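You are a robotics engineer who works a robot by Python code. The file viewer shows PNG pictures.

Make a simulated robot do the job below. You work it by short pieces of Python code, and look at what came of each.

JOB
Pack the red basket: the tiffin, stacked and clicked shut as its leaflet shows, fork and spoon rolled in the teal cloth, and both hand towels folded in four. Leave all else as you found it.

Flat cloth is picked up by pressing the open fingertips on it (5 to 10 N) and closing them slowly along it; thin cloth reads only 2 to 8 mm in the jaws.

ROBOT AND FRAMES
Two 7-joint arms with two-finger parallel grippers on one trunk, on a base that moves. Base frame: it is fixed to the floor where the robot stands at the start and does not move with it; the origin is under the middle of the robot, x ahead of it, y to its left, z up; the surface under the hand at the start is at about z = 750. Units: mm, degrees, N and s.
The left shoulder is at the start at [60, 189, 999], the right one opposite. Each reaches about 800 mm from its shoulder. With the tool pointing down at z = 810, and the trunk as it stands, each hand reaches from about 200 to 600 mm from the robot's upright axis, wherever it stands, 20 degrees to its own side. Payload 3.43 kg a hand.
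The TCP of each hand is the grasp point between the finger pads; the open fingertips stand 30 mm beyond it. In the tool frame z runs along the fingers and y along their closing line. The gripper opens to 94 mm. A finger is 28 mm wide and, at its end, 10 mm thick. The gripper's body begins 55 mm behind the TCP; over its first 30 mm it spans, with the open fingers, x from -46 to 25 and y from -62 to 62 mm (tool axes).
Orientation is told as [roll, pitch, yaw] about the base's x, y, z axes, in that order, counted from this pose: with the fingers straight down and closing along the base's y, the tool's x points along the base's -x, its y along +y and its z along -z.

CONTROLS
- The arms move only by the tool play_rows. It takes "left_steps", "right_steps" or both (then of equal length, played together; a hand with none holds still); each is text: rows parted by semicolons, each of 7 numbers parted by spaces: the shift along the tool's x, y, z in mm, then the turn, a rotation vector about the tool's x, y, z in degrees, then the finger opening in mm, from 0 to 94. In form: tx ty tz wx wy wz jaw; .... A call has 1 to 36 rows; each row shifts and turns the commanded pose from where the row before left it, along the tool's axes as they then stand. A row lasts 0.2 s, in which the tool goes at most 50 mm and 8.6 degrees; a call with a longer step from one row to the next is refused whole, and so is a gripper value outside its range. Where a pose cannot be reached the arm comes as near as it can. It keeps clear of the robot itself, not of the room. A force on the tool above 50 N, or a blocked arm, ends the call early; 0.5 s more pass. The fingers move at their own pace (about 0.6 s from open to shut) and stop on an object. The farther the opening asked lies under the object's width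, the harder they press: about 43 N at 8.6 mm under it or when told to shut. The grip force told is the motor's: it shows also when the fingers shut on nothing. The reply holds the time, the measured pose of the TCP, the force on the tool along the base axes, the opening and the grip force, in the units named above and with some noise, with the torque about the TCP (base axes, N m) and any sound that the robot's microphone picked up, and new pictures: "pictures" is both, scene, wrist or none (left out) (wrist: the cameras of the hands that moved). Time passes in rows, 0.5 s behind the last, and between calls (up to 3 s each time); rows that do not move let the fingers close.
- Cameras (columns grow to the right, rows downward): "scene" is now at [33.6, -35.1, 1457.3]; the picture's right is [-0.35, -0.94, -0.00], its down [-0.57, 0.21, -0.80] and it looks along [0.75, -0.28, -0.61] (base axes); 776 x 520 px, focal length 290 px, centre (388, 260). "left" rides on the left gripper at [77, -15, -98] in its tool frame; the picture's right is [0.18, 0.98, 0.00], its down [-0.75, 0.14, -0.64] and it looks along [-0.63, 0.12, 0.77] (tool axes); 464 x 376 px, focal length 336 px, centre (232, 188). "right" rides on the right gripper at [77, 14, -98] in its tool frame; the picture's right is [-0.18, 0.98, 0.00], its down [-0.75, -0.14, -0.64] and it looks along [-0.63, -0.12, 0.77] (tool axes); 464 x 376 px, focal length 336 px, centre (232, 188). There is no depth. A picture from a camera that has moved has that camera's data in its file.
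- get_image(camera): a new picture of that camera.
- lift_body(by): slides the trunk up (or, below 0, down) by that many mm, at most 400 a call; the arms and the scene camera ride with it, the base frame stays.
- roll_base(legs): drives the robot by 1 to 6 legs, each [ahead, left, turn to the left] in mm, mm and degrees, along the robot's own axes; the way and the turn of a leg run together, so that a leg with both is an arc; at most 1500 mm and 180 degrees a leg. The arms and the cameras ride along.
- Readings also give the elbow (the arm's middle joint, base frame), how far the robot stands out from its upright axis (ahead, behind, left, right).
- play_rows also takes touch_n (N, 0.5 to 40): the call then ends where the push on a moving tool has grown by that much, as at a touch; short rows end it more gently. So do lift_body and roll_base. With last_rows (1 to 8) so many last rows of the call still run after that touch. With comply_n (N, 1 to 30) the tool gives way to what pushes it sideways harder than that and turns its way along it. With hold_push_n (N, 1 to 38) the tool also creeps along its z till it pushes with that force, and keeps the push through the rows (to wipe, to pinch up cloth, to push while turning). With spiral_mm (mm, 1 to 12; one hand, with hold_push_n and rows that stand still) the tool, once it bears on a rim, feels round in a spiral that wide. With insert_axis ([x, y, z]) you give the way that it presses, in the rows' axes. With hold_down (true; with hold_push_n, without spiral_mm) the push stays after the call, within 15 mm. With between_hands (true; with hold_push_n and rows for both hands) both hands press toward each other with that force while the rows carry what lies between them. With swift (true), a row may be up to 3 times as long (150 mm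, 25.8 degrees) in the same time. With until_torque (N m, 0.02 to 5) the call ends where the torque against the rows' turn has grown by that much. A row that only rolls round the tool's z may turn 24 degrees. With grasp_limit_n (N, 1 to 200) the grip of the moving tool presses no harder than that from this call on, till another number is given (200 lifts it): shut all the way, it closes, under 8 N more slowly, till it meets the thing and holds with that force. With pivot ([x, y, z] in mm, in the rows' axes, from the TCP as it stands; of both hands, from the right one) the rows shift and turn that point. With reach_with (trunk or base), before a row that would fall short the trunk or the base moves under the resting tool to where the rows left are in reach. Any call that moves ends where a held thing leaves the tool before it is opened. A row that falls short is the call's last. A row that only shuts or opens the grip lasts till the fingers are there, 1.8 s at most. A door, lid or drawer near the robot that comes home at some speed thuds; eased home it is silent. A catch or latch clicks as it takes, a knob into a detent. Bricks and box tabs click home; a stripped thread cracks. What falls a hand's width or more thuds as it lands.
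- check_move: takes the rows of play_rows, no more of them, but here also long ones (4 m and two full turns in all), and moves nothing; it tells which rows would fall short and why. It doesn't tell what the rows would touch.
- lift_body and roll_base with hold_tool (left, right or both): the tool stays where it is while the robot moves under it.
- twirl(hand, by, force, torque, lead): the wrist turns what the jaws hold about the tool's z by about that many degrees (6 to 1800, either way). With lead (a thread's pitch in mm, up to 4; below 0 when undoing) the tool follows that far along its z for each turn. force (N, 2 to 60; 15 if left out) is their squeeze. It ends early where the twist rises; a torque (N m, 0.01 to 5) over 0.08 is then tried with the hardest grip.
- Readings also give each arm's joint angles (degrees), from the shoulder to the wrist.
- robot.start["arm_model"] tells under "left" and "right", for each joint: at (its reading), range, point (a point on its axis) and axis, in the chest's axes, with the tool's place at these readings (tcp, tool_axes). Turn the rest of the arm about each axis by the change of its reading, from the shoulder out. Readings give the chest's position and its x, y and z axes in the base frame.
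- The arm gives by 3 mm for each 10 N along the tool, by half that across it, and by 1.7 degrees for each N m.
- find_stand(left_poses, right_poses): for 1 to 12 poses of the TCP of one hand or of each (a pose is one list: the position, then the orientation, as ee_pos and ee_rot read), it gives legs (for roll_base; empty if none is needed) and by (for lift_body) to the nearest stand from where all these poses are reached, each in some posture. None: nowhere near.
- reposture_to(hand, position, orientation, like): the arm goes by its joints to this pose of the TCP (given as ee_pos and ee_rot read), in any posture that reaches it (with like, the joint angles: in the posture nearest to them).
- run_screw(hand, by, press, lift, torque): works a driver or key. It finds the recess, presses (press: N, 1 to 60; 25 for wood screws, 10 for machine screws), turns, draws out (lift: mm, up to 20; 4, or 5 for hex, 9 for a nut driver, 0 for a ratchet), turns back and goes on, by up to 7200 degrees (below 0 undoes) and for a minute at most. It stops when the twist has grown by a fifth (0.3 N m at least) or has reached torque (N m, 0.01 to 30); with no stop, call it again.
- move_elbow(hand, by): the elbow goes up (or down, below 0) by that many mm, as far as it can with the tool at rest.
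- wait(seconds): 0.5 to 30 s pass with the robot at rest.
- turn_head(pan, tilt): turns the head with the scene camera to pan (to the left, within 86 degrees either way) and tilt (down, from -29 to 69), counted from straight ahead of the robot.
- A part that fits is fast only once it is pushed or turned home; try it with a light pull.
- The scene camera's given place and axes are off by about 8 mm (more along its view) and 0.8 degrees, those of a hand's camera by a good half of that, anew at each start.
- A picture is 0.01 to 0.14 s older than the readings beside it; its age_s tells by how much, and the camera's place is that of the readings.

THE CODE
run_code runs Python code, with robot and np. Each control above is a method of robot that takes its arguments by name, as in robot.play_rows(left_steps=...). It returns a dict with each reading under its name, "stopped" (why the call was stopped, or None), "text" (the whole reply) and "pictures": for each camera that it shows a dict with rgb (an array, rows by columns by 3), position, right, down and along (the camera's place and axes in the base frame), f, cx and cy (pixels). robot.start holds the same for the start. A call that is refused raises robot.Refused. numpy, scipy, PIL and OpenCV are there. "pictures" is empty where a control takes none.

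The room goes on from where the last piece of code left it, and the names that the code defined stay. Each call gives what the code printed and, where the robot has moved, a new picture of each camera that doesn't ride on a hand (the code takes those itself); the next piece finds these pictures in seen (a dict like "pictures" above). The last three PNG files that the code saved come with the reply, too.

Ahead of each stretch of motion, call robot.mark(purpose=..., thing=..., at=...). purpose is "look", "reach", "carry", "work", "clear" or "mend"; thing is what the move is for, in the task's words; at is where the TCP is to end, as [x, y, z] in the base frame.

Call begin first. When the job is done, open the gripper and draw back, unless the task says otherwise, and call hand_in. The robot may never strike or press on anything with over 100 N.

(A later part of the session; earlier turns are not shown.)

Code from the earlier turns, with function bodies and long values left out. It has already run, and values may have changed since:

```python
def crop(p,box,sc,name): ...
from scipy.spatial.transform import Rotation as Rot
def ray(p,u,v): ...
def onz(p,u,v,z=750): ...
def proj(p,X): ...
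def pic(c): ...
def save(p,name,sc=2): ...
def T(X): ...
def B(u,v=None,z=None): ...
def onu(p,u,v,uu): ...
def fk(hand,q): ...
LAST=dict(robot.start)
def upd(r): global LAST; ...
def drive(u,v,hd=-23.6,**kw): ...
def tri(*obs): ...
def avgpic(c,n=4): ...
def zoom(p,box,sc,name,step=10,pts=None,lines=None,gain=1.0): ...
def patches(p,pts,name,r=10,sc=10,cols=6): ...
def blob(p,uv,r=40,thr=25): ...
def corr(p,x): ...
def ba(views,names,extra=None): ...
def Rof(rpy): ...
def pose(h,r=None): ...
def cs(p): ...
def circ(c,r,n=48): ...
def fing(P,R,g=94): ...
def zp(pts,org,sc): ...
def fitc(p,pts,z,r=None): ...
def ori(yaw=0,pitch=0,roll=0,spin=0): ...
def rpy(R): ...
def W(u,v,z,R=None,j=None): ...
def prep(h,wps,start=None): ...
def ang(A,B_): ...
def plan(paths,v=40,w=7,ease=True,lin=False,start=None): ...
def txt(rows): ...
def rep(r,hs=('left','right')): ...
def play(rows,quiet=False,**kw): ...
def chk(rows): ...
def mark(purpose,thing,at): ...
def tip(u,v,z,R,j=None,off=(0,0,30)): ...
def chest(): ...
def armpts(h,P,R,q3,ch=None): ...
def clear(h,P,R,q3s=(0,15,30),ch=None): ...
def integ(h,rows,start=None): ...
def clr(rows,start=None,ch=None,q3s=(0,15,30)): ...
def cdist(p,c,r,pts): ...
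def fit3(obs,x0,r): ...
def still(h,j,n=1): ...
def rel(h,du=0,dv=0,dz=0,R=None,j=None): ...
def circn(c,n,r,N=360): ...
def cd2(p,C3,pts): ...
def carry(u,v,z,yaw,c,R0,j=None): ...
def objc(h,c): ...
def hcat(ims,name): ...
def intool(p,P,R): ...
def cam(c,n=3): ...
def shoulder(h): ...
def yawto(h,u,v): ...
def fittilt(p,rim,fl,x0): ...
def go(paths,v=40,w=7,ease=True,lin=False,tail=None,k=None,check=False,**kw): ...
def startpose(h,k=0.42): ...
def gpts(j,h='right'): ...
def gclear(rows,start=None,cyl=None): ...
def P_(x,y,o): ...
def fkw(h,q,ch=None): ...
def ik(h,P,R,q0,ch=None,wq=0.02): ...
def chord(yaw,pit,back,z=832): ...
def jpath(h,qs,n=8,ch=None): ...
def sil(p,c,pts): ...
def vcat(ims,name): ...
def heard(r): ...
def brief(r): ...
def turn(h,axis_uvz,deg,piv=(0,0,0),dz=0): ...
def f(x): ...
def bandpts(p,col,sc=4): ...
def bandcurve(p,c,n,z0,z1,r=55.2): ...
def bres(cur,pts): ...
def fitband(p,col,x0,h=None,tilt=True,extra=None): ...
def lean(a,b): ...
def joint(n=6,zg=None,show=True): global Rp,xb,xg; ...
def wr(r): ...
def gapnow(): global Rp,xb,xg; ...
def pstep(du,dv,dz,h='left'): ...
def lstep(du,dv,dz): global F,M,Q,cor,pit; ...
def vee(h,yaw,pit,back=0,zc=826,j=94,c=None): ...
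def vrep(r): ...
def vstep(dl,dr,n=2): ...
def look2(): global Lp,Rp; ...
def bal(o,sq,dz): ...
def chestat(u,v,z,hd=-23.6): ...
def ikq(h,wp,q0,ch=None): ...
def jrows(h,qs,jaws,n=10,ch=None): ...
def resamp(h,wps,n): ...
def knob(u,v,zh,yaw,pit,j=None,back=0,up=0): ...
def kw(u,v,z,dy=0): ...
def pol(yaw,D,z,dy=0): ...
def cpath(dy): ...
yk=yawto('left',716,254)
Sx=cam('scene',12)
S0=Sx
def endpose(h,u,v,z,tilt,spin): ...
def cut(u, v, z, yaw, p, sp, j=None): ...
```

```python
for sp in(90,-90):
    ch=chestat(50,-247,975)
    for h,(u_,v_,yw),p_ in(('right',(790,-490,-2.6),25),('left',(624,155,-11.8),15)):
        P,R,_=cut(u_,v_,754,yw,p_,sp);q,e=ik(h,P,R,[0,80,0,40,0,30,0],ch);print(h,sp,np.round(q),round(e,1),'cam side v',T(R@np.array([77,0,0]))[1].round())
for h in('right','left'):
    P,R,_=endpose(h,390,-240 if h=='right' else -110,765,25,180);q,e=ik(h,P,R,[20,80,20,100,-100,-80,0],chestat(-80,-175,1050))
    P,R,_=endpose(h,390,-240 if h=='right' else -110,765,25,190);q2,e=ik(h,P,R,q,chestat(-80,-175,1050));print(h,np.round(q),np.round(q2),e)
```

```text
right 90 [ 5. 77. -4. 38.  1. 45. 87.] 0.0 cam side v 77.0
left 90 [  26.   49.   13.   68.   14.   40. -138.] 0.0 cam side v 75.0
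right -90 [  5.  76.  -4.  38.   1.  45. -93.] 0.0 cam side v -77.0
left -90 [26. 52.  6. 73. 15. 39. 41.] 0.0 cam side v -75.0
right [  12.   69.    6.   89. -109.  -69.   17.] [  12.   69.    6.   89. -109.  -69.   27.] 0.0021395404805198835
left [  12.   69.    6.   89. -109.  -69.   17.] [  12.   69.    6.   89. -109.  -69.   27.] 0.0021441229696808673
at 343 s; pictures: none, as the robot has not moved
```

```python
mark('clear','tiffin',(470,150,1230))
r=go({'left':[rel('left',0,0,-0.8,j=46)]},v=3,ease=False,tail=[None],quiet=True);brief(r)
pl=[knob(715.3,254,1276,yk,57,46,back=45,up=10),knob(715.3,254,1276,yk,48,40,back=130,up=25),cut(520,165,1250,15,32,35,36),cut(490,150,1190,-11.8,20,90,34)]
pr=[cut(375,-555,880,14,41,-10,46),cut(420,-535,870,8,42,-35,40),cut(475,-510,850,2,44,-62,36),cut(520,-495,835,-2.6,45,-90,32)]
r=go({'left':pl,'right':pr},v=38,w=7.5,check=True)
mark('reach','spoon',T(pose('right')[0]))
r=upd(robot.lift_body(by=-265,hold_tool='right'));rep(r);print(r['chest position'])
```

```text
left [ 705.4  249.2 1285.2] F [ 0.1 -2.8  0.7] Tq [0.14, 0.1, 0.32] gap 46.2 |  right [ 330.3 -568.9  900.4] F [0.1 0.1 0.4] Tq [-0.02, 0.05, -0.01] gap 51.2 |[] 
left clear min 103 at row 0 of 23, end 133; wrist dist max 500
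right clear min 131 at row 22 of 23, end 131; wrist dist max 349
left uvz [ 478.8  152.  1218.5] rot [  20.1   -0.3 -102. ] F [-0.3 -0.7  0.4] Tq [0.07, -0.0, 0.04] gap 34.3 grip 0.0 q [37.1, 7.8, 20.1, 95.1, 21.6, 45.7, -152.7] elb [ 212.3   18.6 1530.1]
right uvz [ 498.2 -495.7  856.5] rot [-44.8   0.2  87.3] F [0.1 0.6 0. ] Tq [-0.07, 0.03, -0.05] gap 32.3 grip 0.0 q [12.5, 61.1, 35.9, 100.0, -7.6, -61.7, -93.4] elb [ 397.8 -498.6 1272. ]
  >> left joints allow a turn about the tool's z of: [20.0, -320.0]
  >> right joints allow a turn about the tool's z of: [260.0, -80.0]
  >> stops so far: 2, the hardest at 79 N
left uvz [479.6 151.9 952.9] rot [  20.1   -0.3 -102. ] F [ 0.1 -0.8  0.4] Tq [0.09, 0.05, 0.04] gap 34.3 grip 0.0 q [37.0, 4.6, 28.1, 90.5, 21.6, 45.4, -152.7] elb [ 213.4   18.7 1266.1]
right uvz [ 498.2 -494.9  856.3] rot [-44.8   0.   87.3] F [-0.1  0.5  0.1] Tq [-0.05, 0.02, -0.05] gap 32.3 grip 0.0 q [12.4, 9.4, 27.0, 129.7, -13.2, -31.2, -85.5] elb [ 256.5 -467.4 1257. ]
  >> stops so far: 2, the hardest at 79 N
[-50.3, -246.9, 992.3]
at 361 s; pictures: scene
```

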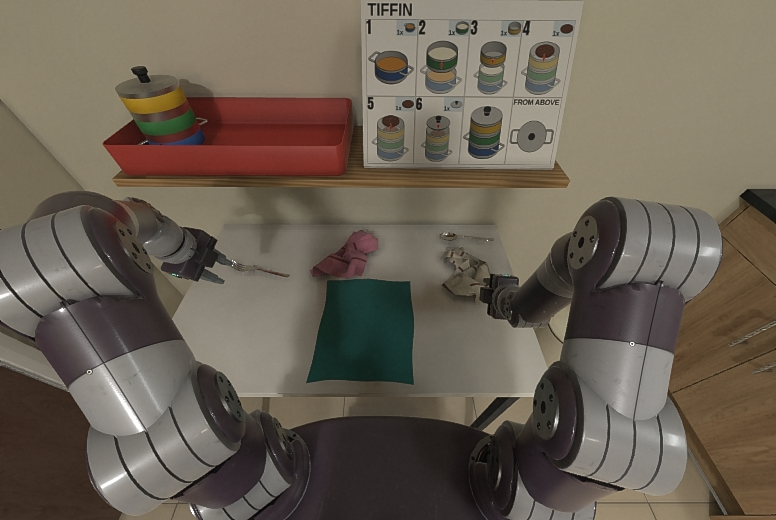

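```python
S1=cam('scene',10)
zoom(S1,(220,222,390,290),9,'a.png',step=10,gain=1.6)
zoom(S1,(420,165,580,310),8,'b.png',step=10,gain=1.6)
print(T(S1['position']),LAST['chest position'])
```

```text
[  65.9 -243.6 1453.1] [-50.3, -246.9, 992.3]
at 361 s; pictures: a.png, b.png
```

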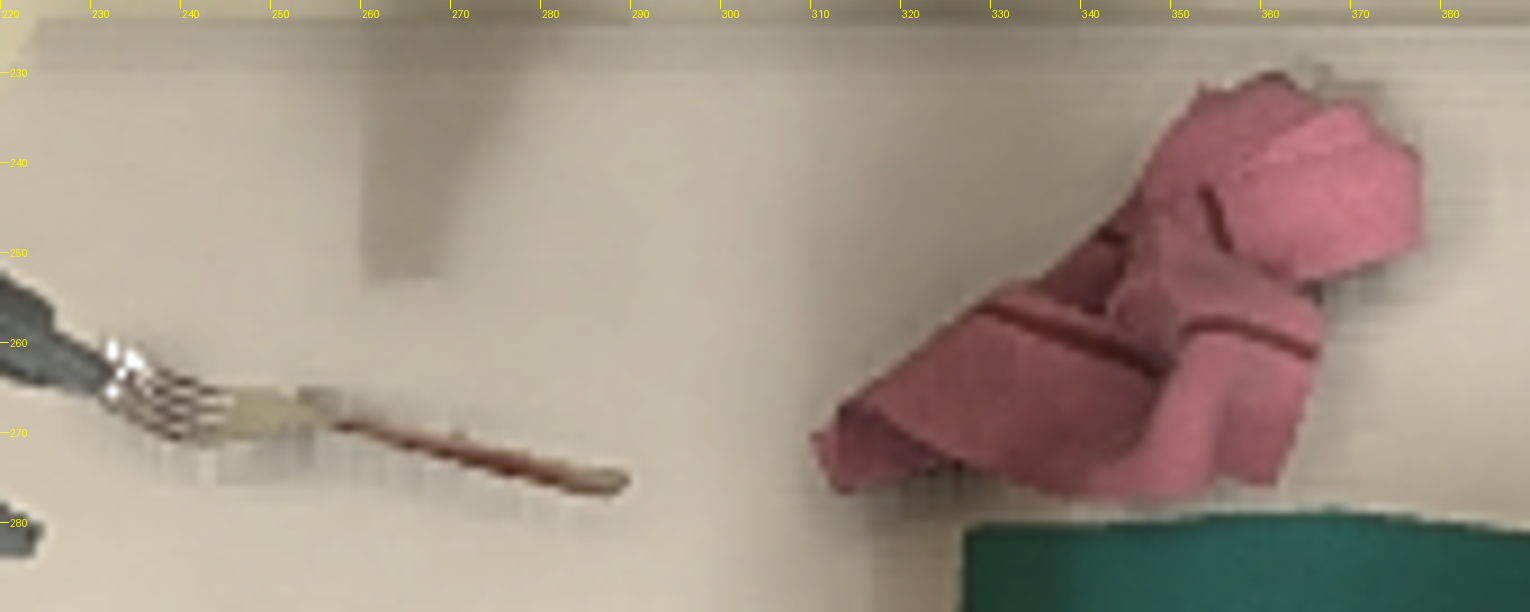

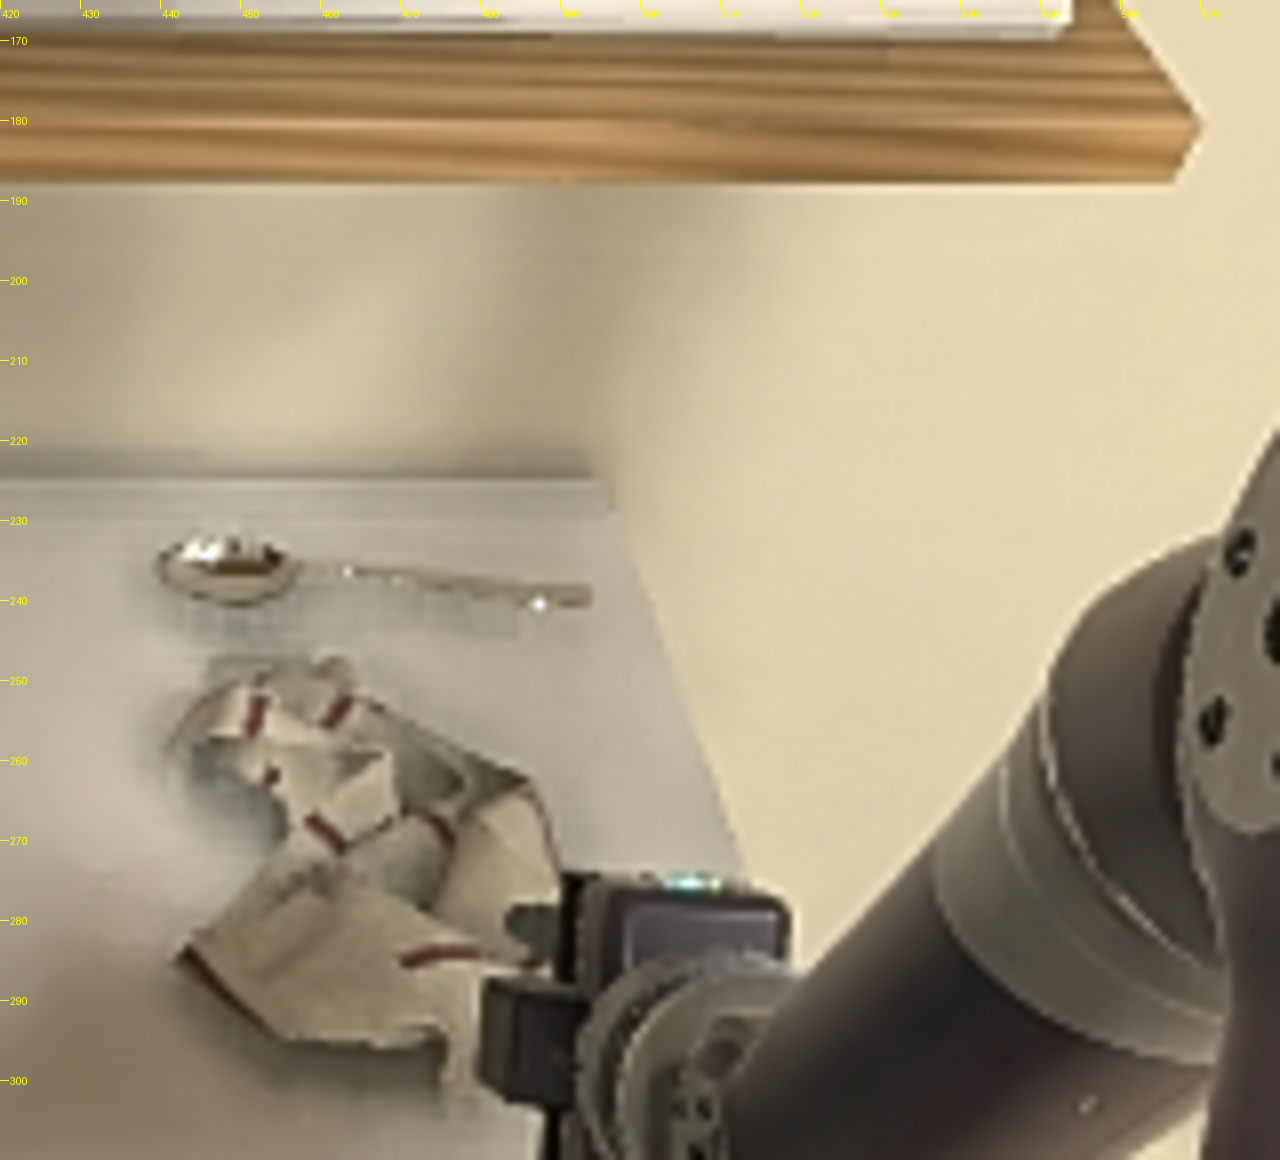

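```python
for n_,a,b in(('spoon tip',(431,280.7),(439.8,236)),('spoon neck',(446,281.3),(457,236.3)),('spoon end',(477,284),(494,239.6)),('fork end',(306.7,318.5),(290,275.3)),('fork neck',(277,311.7),(256.5,269)),('cFL',(338,323),(327.2,280.2)),('towel far',(449.5,298),(463,252)),('towel s2',(440.5,299),(452.5,252.5)),('towel mid',(450,315),(462.7,271))):
    X,e=tri((S0,*a),(S1,*b));print(n_,T(X),e)
print('shelf low edge',T(onu(S1,480,187.8,594)),T(onu(S1,480,180,594)))
def rpose(u,v,z,p,j=None,dy=0):
    R=ori(yawto('right',u,v)+dy,p)@Rot.from_euler('z',-90,degrees=True).as_matrix();return tip(u,v,z,R,j)
for dy in(-0.4,0,0.4):
    pr=[rpose(580,-494,826,48,32,dy),rpose(660,-493,824,48,32,dy),rpose(730,-492,812,42,32,dy),cut(778,-491,785,-3.6,29,-90,32)]
    pl=[cut(530,152,880,-11.8,20,90,34),cut(570,153,845,-11.8,19,90,34),cut(600,154,815,-11.8,17,90,34),cut(618,155,790,-11.8,15,90,32)]
    rows=plan({'left':pl,'right':pr},v=30,w=6);chk(rows);clr(rows)
q=LAST['right_joint angles']
for (P,R),row in zip(integ('right',rows['right']),rows['right']):
    q,e=ik('right',P,R,q);G=T(P+gpts(row[6])@R.T);m=(G[:,0]<745)&(G[:,0]>540);print(np.round(q).astype(int).tolist(),round(e,1),T(P),'low over towel',G[m,2].min().round() if m.any() else '')
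```

```text
spoon tip [ 801.  -408.1  750.8] [0.7, 0.7]
spoon neck [ 797.2 -467.8  754.3] [0.5, 0.5]
spoon end [ 793.1 -596.4  746.1] [0.3, 0.3]
fork end [608.3  66.5 756.6] [0.8, 0.8]
fork neck [652.9 195.9 726.9] [2.9, 2.9]
cFL [590.1 -51.9 760.8] [0.2, 0.2]
towel far [ 692.6 -465.8  787.3] [0.5, 0.5]
towel s2 [ 680.6 -429.6  796.9] [0.8, 0.8]
towel mid [ 631.7 -462.1  766.6] [1.5, 1.5]
shelf low edge [ 594.  -427.8 1092. ] [ 594.  -423.2 1111. ]
11 rows: every row is in reach
left clear min 27 at row 10 of 11, end 27; wrist dist max 500
right clear min -1 at row 10 of 11, end -1; wrist dist max 554
11 rows: every row is in reach
left clear min 27 at row 10 of 11, end 27; wrist dist max 500
right clear min -1 at row 10 of 11, end -1; wrist dist max 554
11 rows: every row is in reach
left clear min 27 at row 10 of 11, end 27; wrist dist max 500
right clear min -1 at row 10 of 11, end -1; wrist dist max 554
[11, 12, 27, 127, -10, -31, -86] 0.0 [ 511.9 -493.8  853.1] low over towel 844.0
[9, 16, 27, 122, -5, -32, -88] 0.0 [ 539.3 -491.9  847.9] low over towel 810.0
[7, 20, 26, 117, -1, -30, -90] 0.0 [ 566.9 -491.2  845.7] low over towel 808.0
[7, 23, 24, 112, -1, -27, -89] 0.0 [ 594.8 -491.   845.1] low over towel 807.0
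[7, 27, 22, 106, -1, -23, -89] 0.0 [ 622.7 -490.9  844.6] low over towel 807.0
[6, 32, 19, 100, -1, -17, -89] 0.0 [ 650.6 -490.7  843.3] low over towel 805.0
[6, 37, 16, 92, -2, -10, -88] 0.0 [ 679.  -490.5  840. ] low over towel 802.0
[6, 44, 10, 86, -8, -3, -82] 0.0 [ 706.  -490.3  835.1] low over towel 797.0
[5, 51, 6, 76, 3, 10, -94] 0.0 [ 730.4 -490.2  828.1] low over towel 790.0
[5, 60, 1, 63, 2, 23, -93] 0.0 [ 753.  -490.1  817.4] low over towel 783.0
[5, 66, -2, 56, 2, 31, -93] 0.0 [ 763.5 -490.1  811.2] low over towel 795.0
at 361 s; pictures: scene
```

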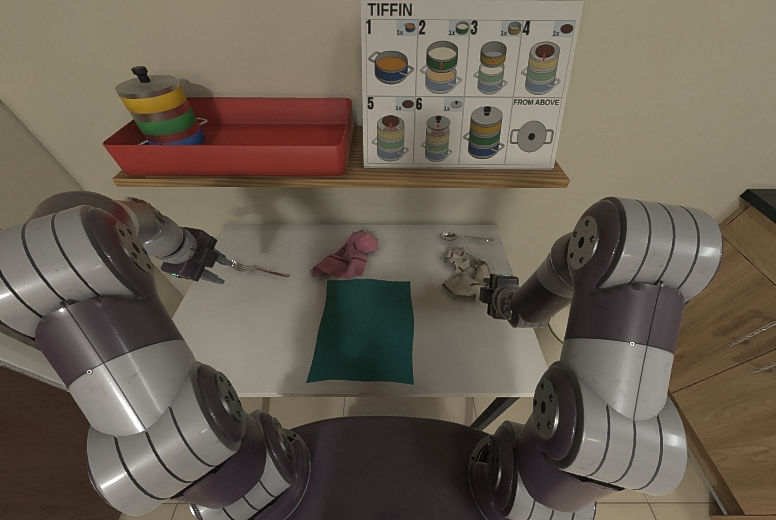

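```python
pr=[rpose(580,-494,828,50,32),rpose(660,-493,826,50,32),rpose(735,-492,816,50,32),cut(778,-491,782,-3.8,42,-90,32)]
pl=[cut(530,152,880,-11.8,20,90,34),cut(570,153,845,-11.8,20,90,34),cut(600,154,812,-11.8,20,90,34),cut(616,155,785,-11.8,18,90,32)]
mark('reach','spoon and fork',T(pr[-1][0]))
rows=plan({'left':pl,'right':pr},v=30,w=6);c=chk(rows);clr(rows)
if 'every row' in c['text']:
    r=play(rows)
    Lp=cam('left',5);Rp=cam('right',5)
    hcat([zoom(p_,(0,0,464,376),2,None,step=40,gain=1.3) for p_ in(Lp,Rp)],'a.png')
```

```text
11 rows: every row is in reach
left clear min 42 at row 9 of 11, end 42; wrist dist max 489
right clear min 27 at row 10 of 11, end 27; wrist dist max 512
left uvz [606.5 157.4 813.7] rot [  18.4    0.  -101.5] F [ 0.  -0.8  0.3] Tq [0.09, 0.03, 0.05] gap 31.4 grip 0.1 q [27.9, 37.4, 25.3, 66.1, 19.0, 38.2, -143.2] elb [ 335.6   61.5 1153.1]
right uvz [ 747.4 -488.4  813.3] rot [-44.3   0.3  85.6] F [-0.2  0.5  0. ] Tq [-0.05, -0.01, -0.04] gap 32.3 grip 0.0 q [4.9, 54.0, 3.5, 79.1, -12.2, -1.0, -78.4] elb [ 391.9 -459.6 1134. ]
  >> right hand out of reach, approached as far as the arm can: row 11 (row 11: the arm can't take that pose from this posture; short by 14.0 mm and 2.0 degrees)
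  >> left joints allow a turn about the tool's z of: [30.0, -310.0]
  >> right joints allow a turn about the tool's z of: [270.0, -240.0]
  >> stops so far: 2, the hardest at 79 N
at 364 s; pictures: scene, a.png
```

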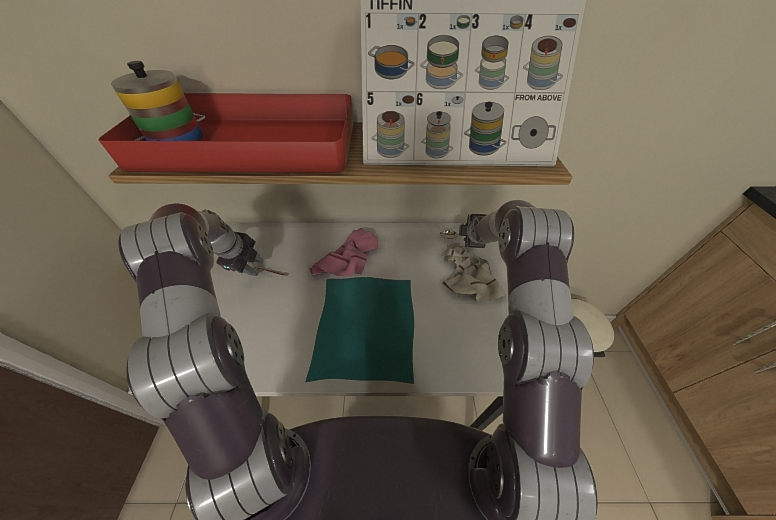

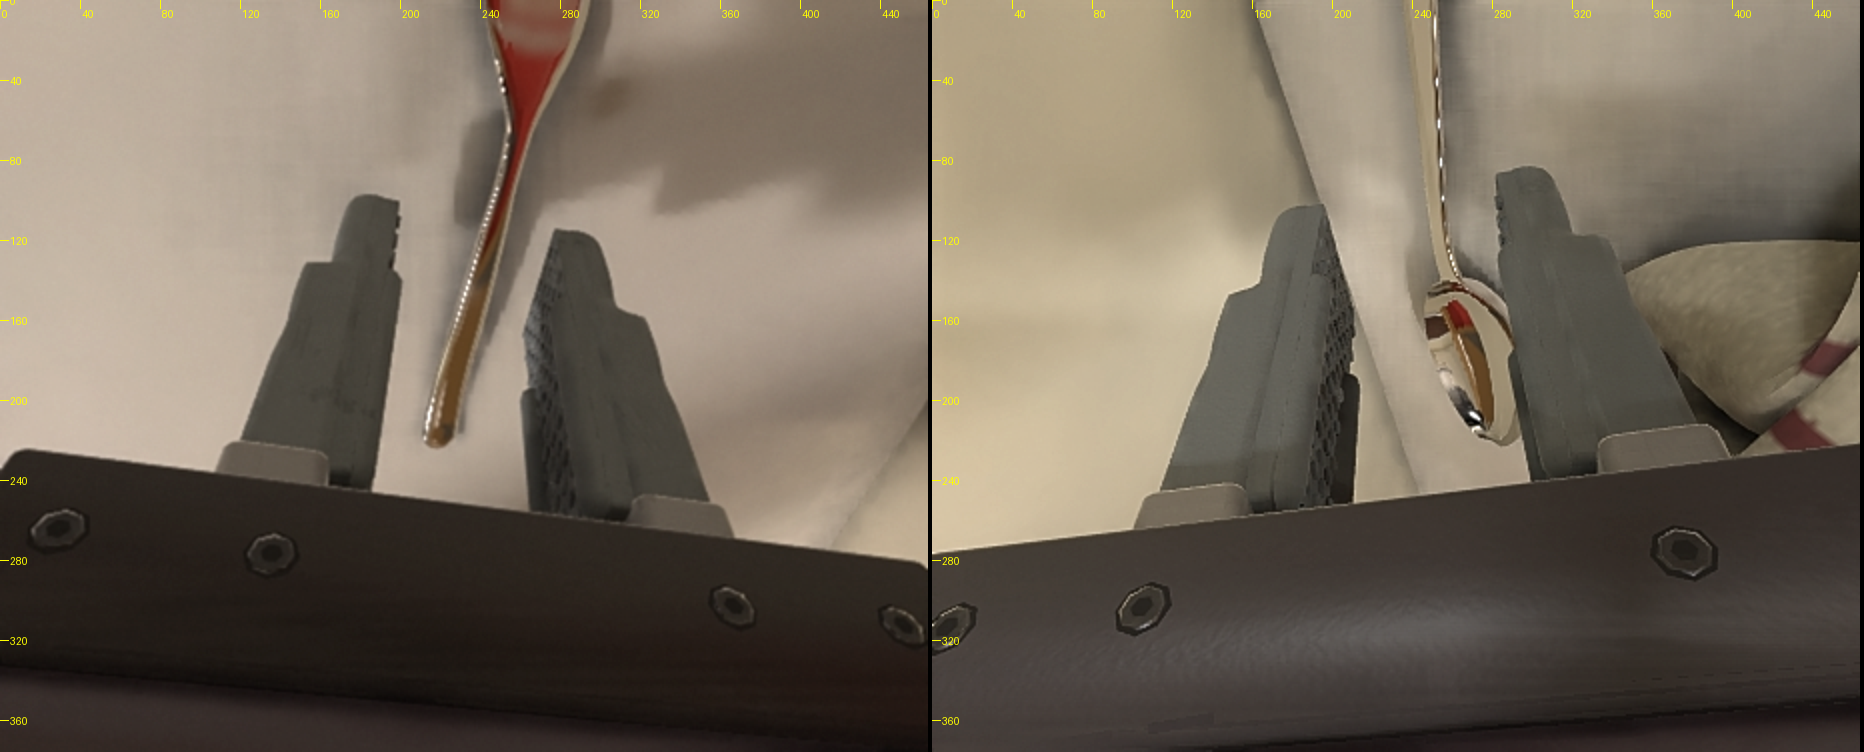

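```python
sp_=[((x-932)/2,y/2) for x,y in((1422,2),(1426,60),(1430,120),(1435,180),(1441,230),(1450,275),(1472,340),(1497,440))]
for z_ in(756,763): print(z_,[np.round(T(onz(Rp,*q,z_))[:2],1).tolist() for q in sp_])
fk_=[(x/2,y/2) for x,y in((538,2),(528,70),(518,130),(500,190),(480,260),(458,340),(436,440))]
for z_ in(760,768): print(z_,[np.round(T(onz(Lp,*q,z_))[:2],1).tolist() for q in fk_])
print(T(Rp['position']),T(Lp['position']))
for q in((246,268),(256.5,269),(270,272),(280,274),(290,275.3)): print('S1 fork',T(onz(S1,*q,760))[:2],T(onz(S1,*q,768))[:2])
for q in((457,236.3),(463.5,236.2),(475,237.5),(487,239.3),(494,239.6)): print('S1 spoon',T(onz(S1,*q,756))[:2],T(onz(S1,*q,763))[:2])
print(rows['right'][-1],T(integ('right',[[0]*7])[0][0]),T(pr[-1][0]))
```

```text
756 [[791.1, -527.4], [793.4, -515.2], [796.1, -501.1], [798.7, -485.0], [800.5, -470.0], [800.8, -455.4], [797.2, -432.9], [795.0, -391.1]]
763 [[784.1, -528.8], [786.2, -517.3], [788.7, -504.0], [791.3, -488.9], [792.9, -474.8], [793.2, -461.0], [789.8, -439.9], [787.8, -400.5]]
760 [[638.2, 200.6], [636.9, 187.2], [635.2, 173.9], [631.3, 159.3], [626.3, 139.8], [619.9, 113.5], [611.8, 72.2]]
768 [[634.8, 202.9], [633.5, 190.2], [632.0, 177.7], [628.2, 163.8], [623.5, 145.4], [617.5, 120.7], [609.9, 81.7]]
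[ 671.7 -551.4  875. ] [577.1 240.7 902.1]
S1 fork [630.8 207.3] [624.3 202.1]
S1 fork [627.8 173.6] [621.3 168.8]
S1 fork [617.1 128.5] [610.8 124.2]
S1 fork [610.2  95.9] [603.9  92. ]
S1 fork [606.   64.2] [599.8  60.7]
S1 spoon [ 795.6 -466.8] [ 788.3 -464.5]
S1 spoon [ 796.8 -489.3] [ 789.4 -486.8]
S1 spoon [ 791.5 -528. ] [ 784.2 -525.1]
S1 spoon [ 783.8 -567.5] [ 776.6 -564.3]
S1 spoon [ 783.  -591.2] [ 775.8 -587.7]
[np.float64(-0.8004491408279738), np.float64(-0.7265353237917557), np.float64(14.371378041113077), np.float64(-1.9601618003167656), np.float64(-0.26098880685342946), np.float64(-0.2520339611286604), np.float64(32.0)] [ 747.4 -488.4  813.3] [ 758.  -489.7  804.3]
at 364 s; pictures: none, as the robot has not moved
```

```python
st={'right':(pr[-1][0],pr[-1][1])}
SP=np.array([791.5,-492.0,761.0]);FK=np.array([627.5,152.0,765.0])
def cutat(X,yaw,p,sp,up,j):
    R=ori(yaw,p)@Rot.from_euler('z',sp,degrees=True).as_matrix();return (B(*X)-R@np.array([0,0,26.+up]),R,j)
for yw in(-4.6,-4.2,-3.8):
    rows=plan({'left':[cutat(FK,-12.3,15,90,16,24)],'right':[cutat(SP,yw,30,-90,17,24)]},v=12,w=6,ease=False,start=st);chk(rows)
clr(rows,start=st,q3s=(-5,0,5));print(yawto('right',*SP[:2]))
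for p_ in(24,27,30):
    P,R,_=cutat(SP,-4,p_,-90,0,0);print(p_,clear('right',P,R,(-8,0)),ik('right',P,R,[5,75,-4,40,0,40,-90]))
```

```text
3 rows: every row is in reach
3 rows: every row is in reach
2 rows: every row is in reach
left clear min 33 at row 1 of 2, end 33; wrist dist max 504
right clear min 9 at row 1 of 2, end 9; wrist dist max 557
-4.876564856532652
24 (np.float64(26.300037141177114), np.float64(586.6668750646833)) (array([  5.1,  80.2,  -6.5,  34.2,   0.7,  48. , -91.3]), 0.010315630094580894)
27 (np.float64(21.011392812967316), np.float64(575.8912882623407)) (array([  5.1,  74.2,  -2.7,  42.3,   0.9,  39.1, -91.6]), 0.0017442609088425174)
30 (np.float64(20.71280433818181), np.float64(565.4792640251039)) (array([  5.1,  70.1,   0.3,  47.9,   1.1,  31.7, -91.8]), 0.006473170035047581)
at 364 s; pictures: scene
```

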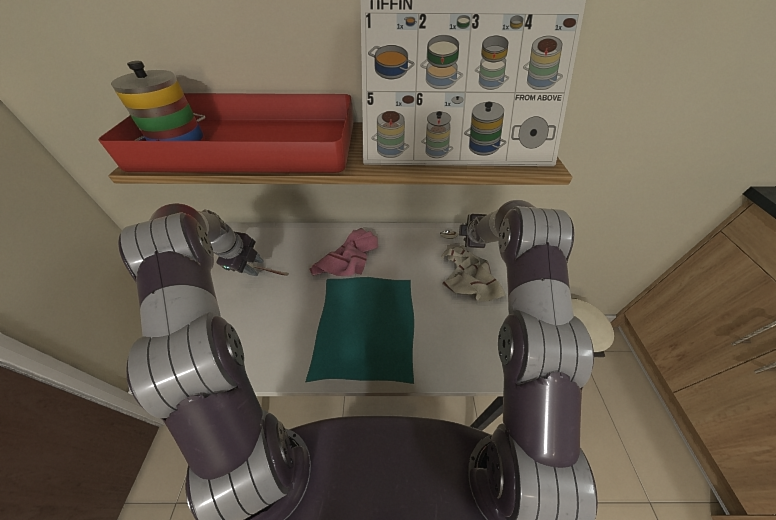

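```python
rows=plan({'left':[cutat(FK,-12.3,15,90,14,24)],'right':[cutat(SP,-4.6,31,-90,13,24)]},v=12,w=6,ease=False,start=st);c=chk(rows)
r=play(rows)
print(T(cutat(SP,-4.6,31,-90,13,24)[0]))
Lp=cam('left',5);Rp=cam('right',5)
def gline(p,h,j,zz=28):
    P,R=pose(h);return [proj(p,np.array([P+R@np.array([x,y,zz]) for x in(-14,14)])) for y in(-j/2,0,j/2)]
hcat([zoom(p_,(120,0,360,250),3.6,None,step=20,gain=1.3,lines=gline(p_,h,24)) for p_,h in((Lp,'left'),(Rp,'right'))],'a.png')
```

```text
2 rows: every row is in reach
left uvz [617.6 154.  803.9] rot [  14.6    0.3 -102.3] F [ 0.2 -0.5  0.5] Tq [0.05, 0.04, 0.02] gap 24.1 grip 0.1 q [26.0, 42.6, 22.2, 61.6, 13.3, 42.4, -137.4] elb [ 350.5   59.4 1136.9]
right uvz [ 760.8 -488.4  804. ] rot [-33.3   0.4  84.4] F [-0.5  0.4 -0.2] Tq [-0.05, -0.06, -0.02] gap 24.4 grip 0.1 q [4.4, 63.2, -3.7, 66.2, -2.9, 20.9, -86.5] elb [ 407.4 -458.1 1106.8]
  >> left joints allow a turn about the tool's z of: [30.0, -310.0]
  >> right joints allow a turn about the tool's z of: [260.0, -80.0]
  >> stops so far: 2, the hardest at 79 N
[ 771.5 -490.4  794.4]
at 365 s; pictures: scene, a.png
```

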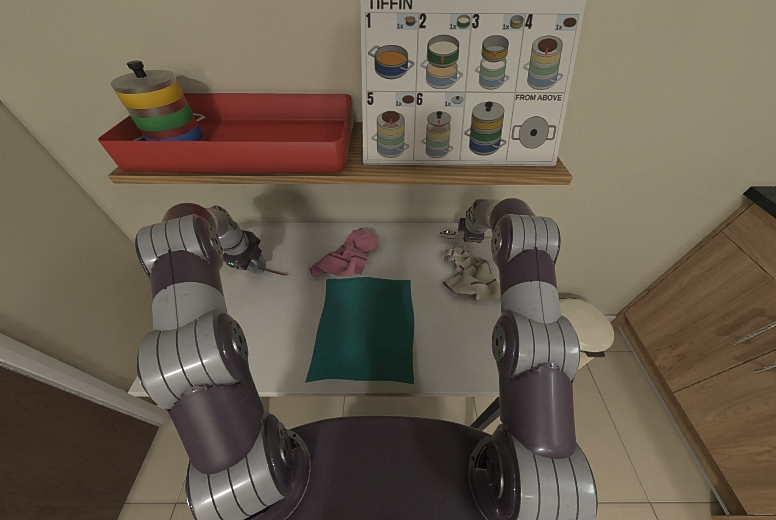

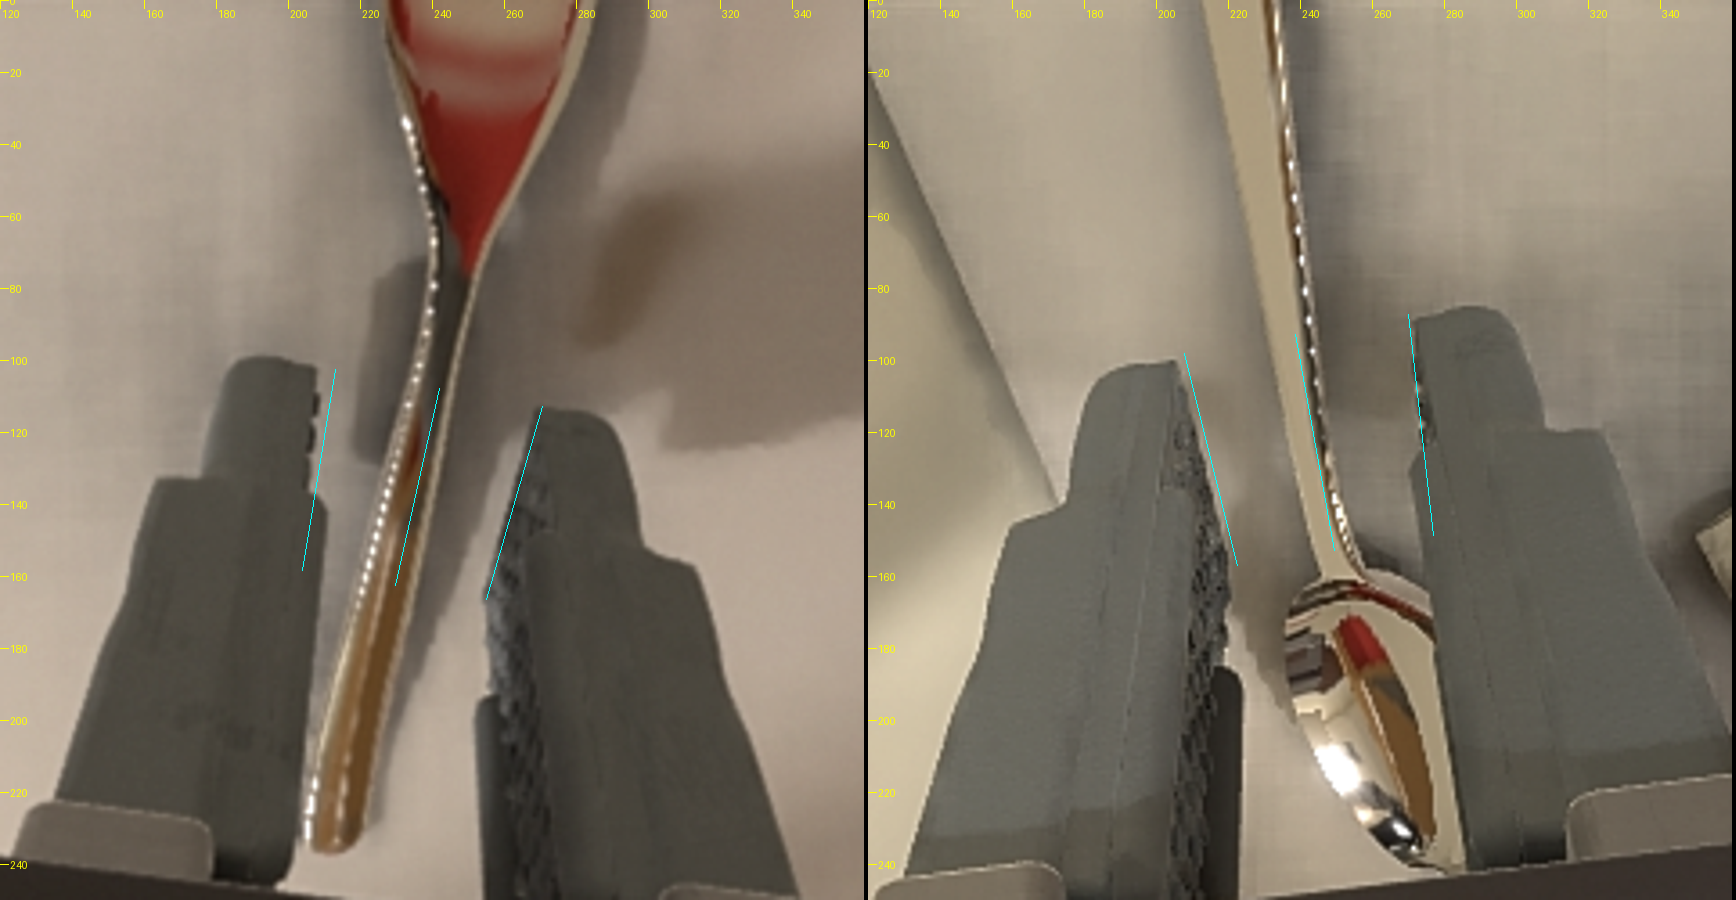

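```python
sp_=zp([(x-868,y) for x,y in((1243,2),(1270,200),(1297,380),(1318,490),(1340,572))],(120,0),3.6)
for z_ in(756,763,770): print(z_,[np.round(T(onz(Rp,*q,z_))[:2],1).tolist() for q in sp_])
fk_=zp([(456,270),(440,380),(408,520),(370,680),(337,845)],(120,0),3.6)
for z_ in(760,768): print(z_,[np.round(T(onz(Lp,*q,z_))[:2],1).tolist() for q in fk_])
print(T(Rp['position']),T(Lp['position']))
```

```text
756 [[789.6, -531.7], [792.9, -509.9], [796.2, -485.5], [797.7, -468.0], [797.8, -453.4]]
763 [[784.3, -532.8], [787.4, -512.2], [790.5, -489.3], [791.9, -472.7], [792.0, -459.0]]
770 [[778.9, -533.9], [781.9, -514.6], [784.8, -493.0], [786.1, -477.4], [786.2, -464.6]]
760 [[634.2, 172.1], [632.1, 157.6], [627.4, 136.5], [620.7, 107.5], [613.2, 69.6]]
768 [[631.9, 175.9], [630.0, 162.2], [625.5, 142.4], [619.2, 115.1], [612.1, 79.5]]
[ 696.6 -550.6  878. ] [595.1 235.8 895.5]
at 365 s; pictures: none, as the robot has not moved
```

```python
SP=np.array([790,-490,763.]);FK=np.array([629,151,764.])
r=go({'left':[cutat(FK,-12.3,14,90,4,19)],'right':[cutat(SP,-4.6,27,-90,3,19)]},v=9,w=4,ease=False,check=True,quiet=True);brief(r)
r=go({'right':[rel('right',0,0,-12)]},v=2,ease=False,touch_n=3.5,quiet=True);brief(r)
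r=go({'left':[rel('left',0,0,-12)]},v=2,ease=False,touch_n=3.5,quiet=True);brief(r)
Lp=cam('left',3);Rp=cam('right',3)
hcat([zoom(p_,(120,0,360,250),3.6,None,step=20,gain=1.3) for p_,h in((Lp,'left'),(Rp,'right'))],'a.png')
```

```text
left clear min 34 at row 0 of 3, end 36; wrist dist max 510
right clear min 10 at row 0 of 3, end 18; wrist dist max 573
  left [622.1 152.4 793.2] F [-0.1 -0.5  0.7] Tq [0.04, -0.0, 0.03] gap 18.2 |  right [ 776.7 -488.8  789. ] F [-0.2  0.4 -0.2] Tq [-0.04, -0.03, -0.01] gap 18.5 |[] 
  left [622.2 152.4 793.1] F [-0.1 -0.5  0.5] Tq [0.04, 0.01, 0.02] gap 18.2 |  right [ 777.2 -488.4  787.8] F [-0.4  0.4 -0.3] Tq [-0.04, -0.05, -0.02] gap 18.5 |[] stopped in row 3 (right hand): the force on the tool changed by as much as was asked; the commanded pose now lies on the row's line, as far along as the tool got
  left [622.1 152.4 789.8] F [-0.3 -1.   0.8] Tq [0.03, 0.01, 0.03] gap 18.2 |  right [ 777.3 -488.9  787.8] F [-0.4  0.2 -0.2] Tq [-0.05, -0.06, -0.02] gap 18.5 |[] stopped in row 4 (left hand): the force on the tool changed by as much as was asked; the commanded pose now lies on the row's line, as far along as the tool got
at 368 s; pictures: scene, a.png
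```

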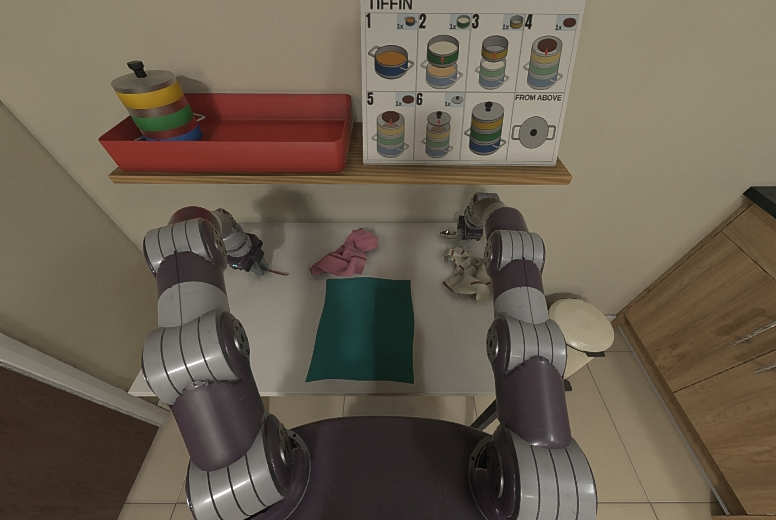

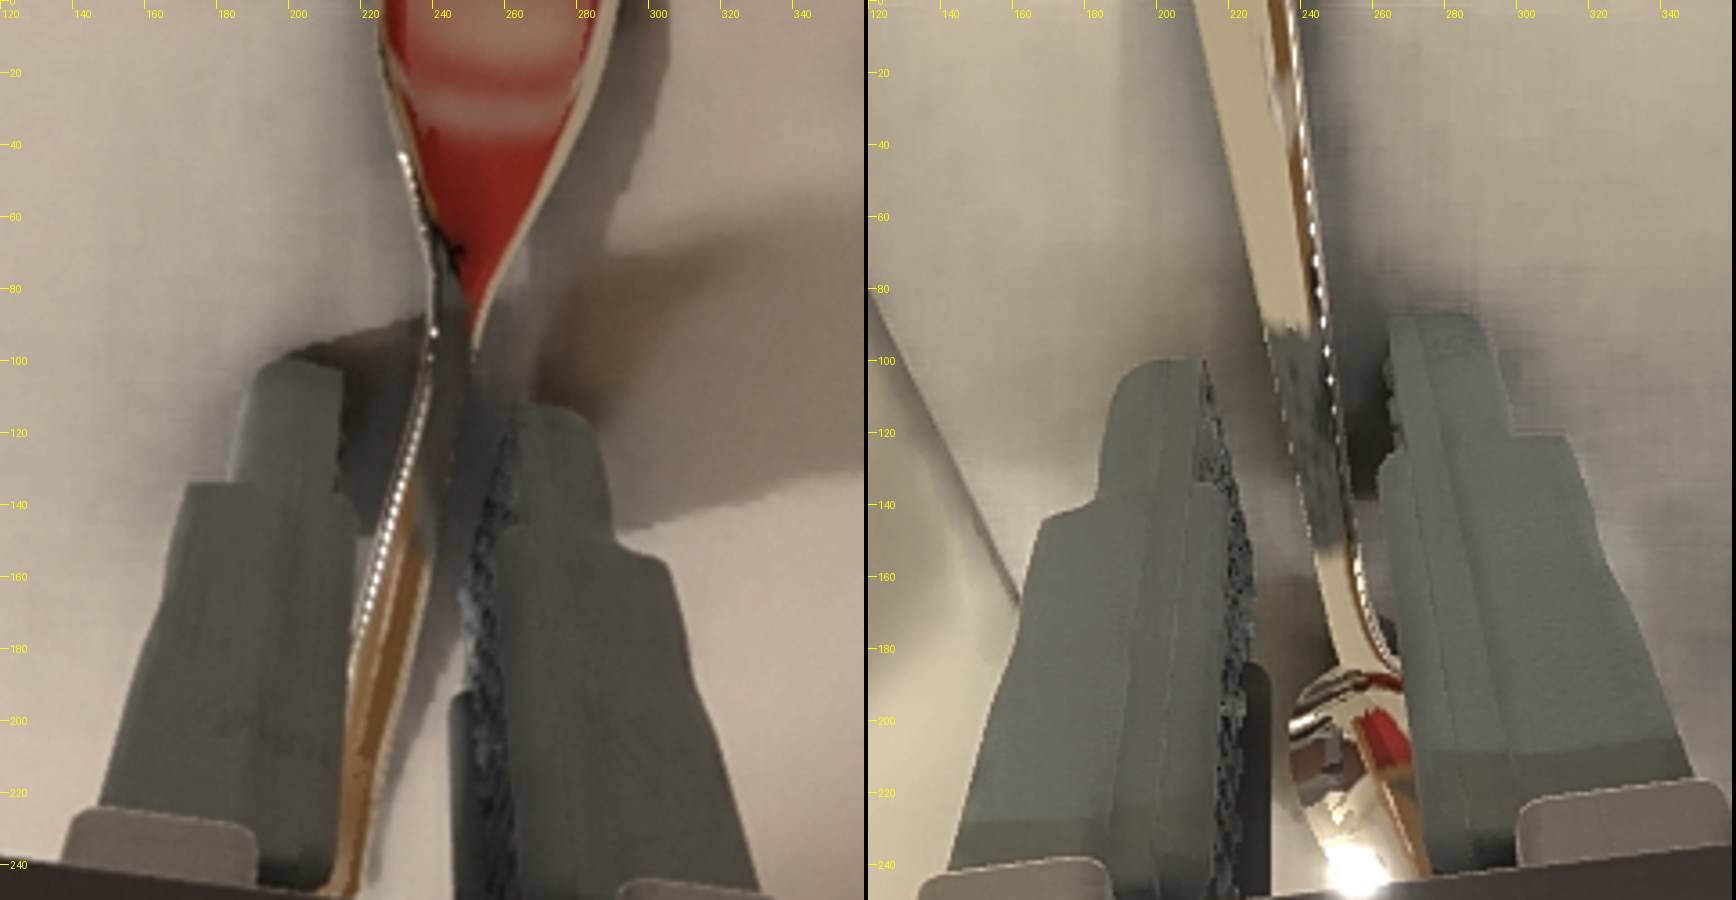

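```python
rows={}
for h,dz in(('left',-1.6),('right',-2.8)):
    d=pose(h)[1].T@B(0,0,dz);rows[h]=[list(d)+[0,0,0,17],[0]*6+[0],[0]*6+[0]]
r=play(rows,quiet=True,grasp_limit_n=25);brief(r)
mark('carry','spoon and fork',(385,-165,790))
r=go({'left':[cutat(FK+[-8,0,22],-12.3,16,90,0,0)],'right':[cutat(SP+[-4,0,20],-4.7,34,-90,0,0)]},v=9,w=3.5,ease=False,check=True,quiet=True);brief(r);print(r['right_joint angles'])
Lp=cam('left',3);Rp=cam('right',3)
hcat([zoom(p_,(120,0,360,250),3.6,None,step=20,gain=1.3) for p_,h in((Lp,'left'),(Rp,'right'))],'a.png')
```

```text
left [621.7 151.9 788.7] F [-0.2 -0.4  0.8] Tq [0.04, -0.02, 0.02] gap 6.9 |  right [ 777.1 -488.4  786.1] F [-0.3  0.5  2.5] Tq [-0.0, -0.02, 0.0] gap 2.0 |[] 
left clear min 34 at row 2 of 3, end 34; wrist dist max 506
right clear min 11 at row 2 of 3, end 11; wrist dist max 563
  left [615.1 153.  809.8] F [ 0.2 -0.7 -0.2] Tq [0.07, 0.04, 0.03] gap 6.9 |  right [ 771.9 -489.2  803. ] F [-0.2  0.5 -0.5] Tq [-0.06, -0.03, -0.04] gap 2.0 |[] 
[4.8, 65.8, -4.3, 61.9, 0.4, 22.8, -90.0]
at 371 s; pictures: scene, a.png
```

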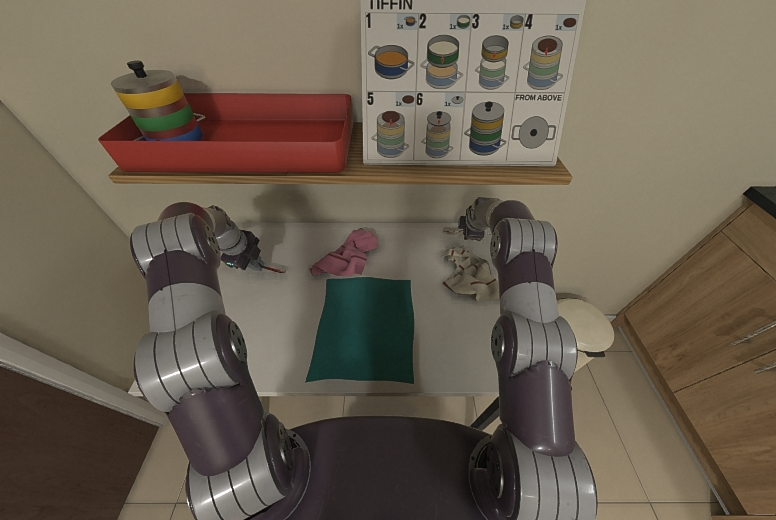

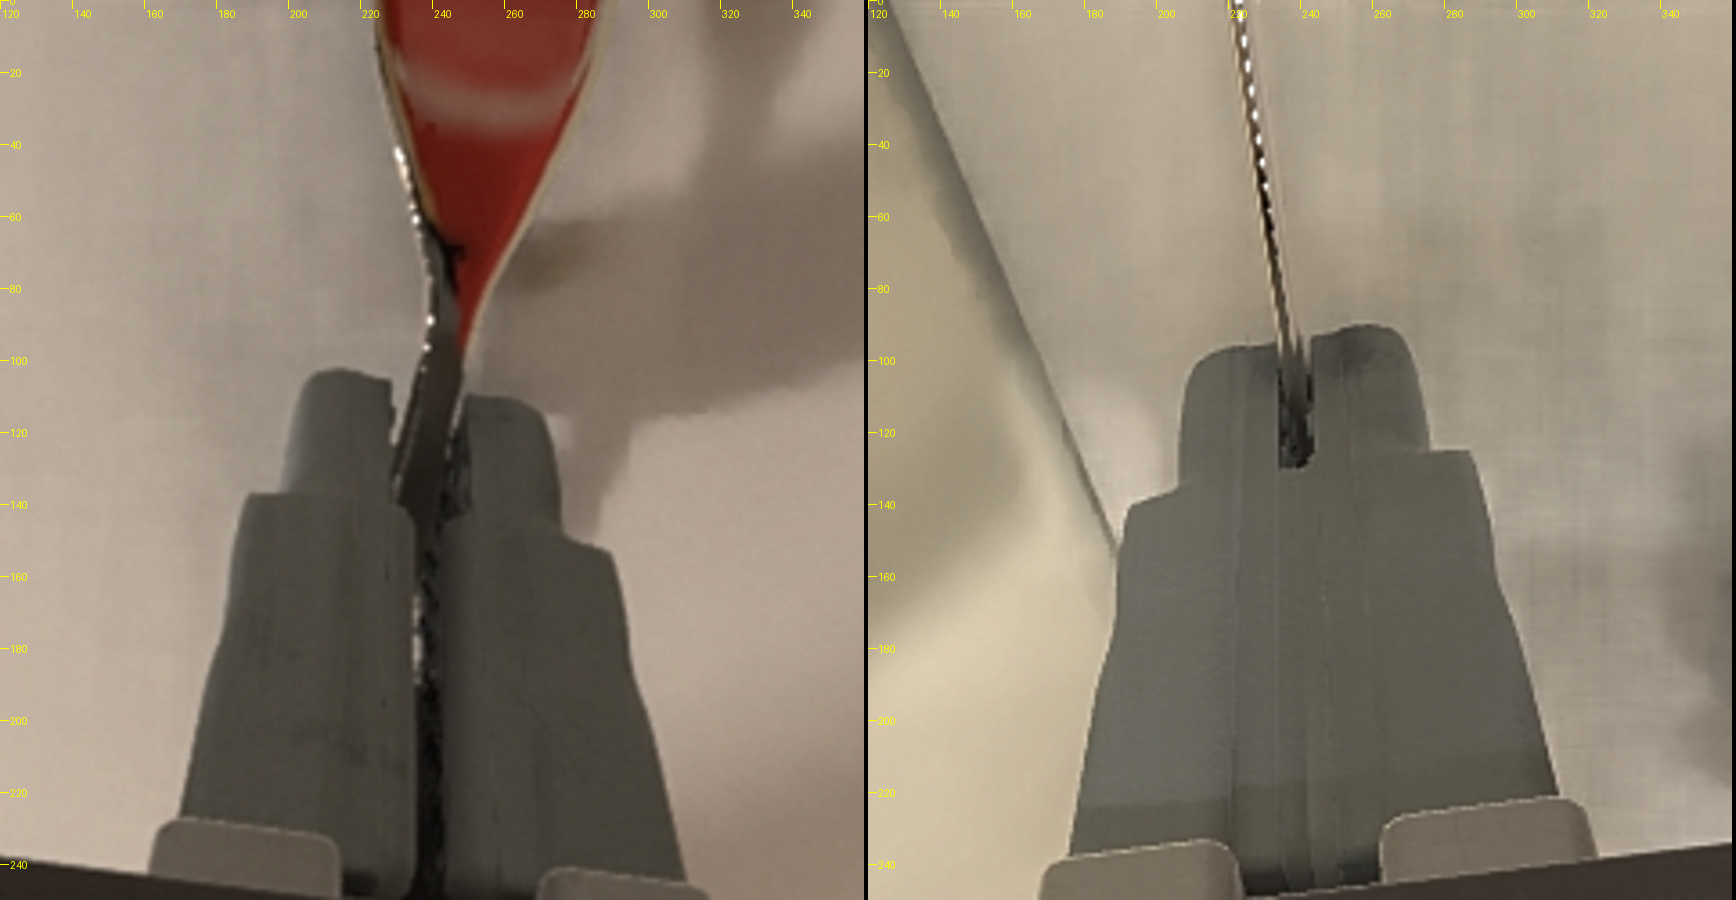

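```python
def rrad(u,z,p,dy):
    s=shoulder('right');v=s[1]+(u-s[0])*(-490.5-s[1])/(788-s[0]);return rpose(u,v,z,p,0,dy)
best=None
for dy in(0.1,0.3,-0.1,0.5,-0.3):
    pr=[rrad(772,803,44,dy),rrad(735,826,52,dy),rrad(670,832,53,dy),rrad(590,836,48,dy)]
    pl=[cut(600,135,800,-10,16,90,0),cut(570,100,820,-8,15,90,0),cut(540,55,840,-4,14,90,0),cut(520,0,850,0,14,90,0)]
    rows=plan({'left':pl,'right':pr},v=32,w=6);c=chk(rows)
    if best is None and 'every row' in c['text']: best=rows
clr(best,q3s=(-5,5))
for (P,R) in integ('right',best['right']): print(T(P+R@np.array([0,0,44])),end='')
```

```text
9 rows: every row is in reach
9 rows: every row is in reach
9 rows: every row is in reach
9 rows: every row is in reach
9 rows: every row is in reach
left clear min 33 at row 0 of 9, end 85; wrist dist max 493
right clear min 11 at row 0 of 9, end 140; wrist dist max 534
[ 794.4 -491.   773.8][ 784.9 -490.2  788.9][ 767.7 -488.8  805.5][ 742.4 -486.7  818. ][ 712.1 -484.1  821.2][ 680.4 -481.5  823.6][ 648.4 -478.8  824.9][ 616.4 -476.1  826.1][ 600.4 -474.8  826.6]
at 371 s; pictures: scene
```

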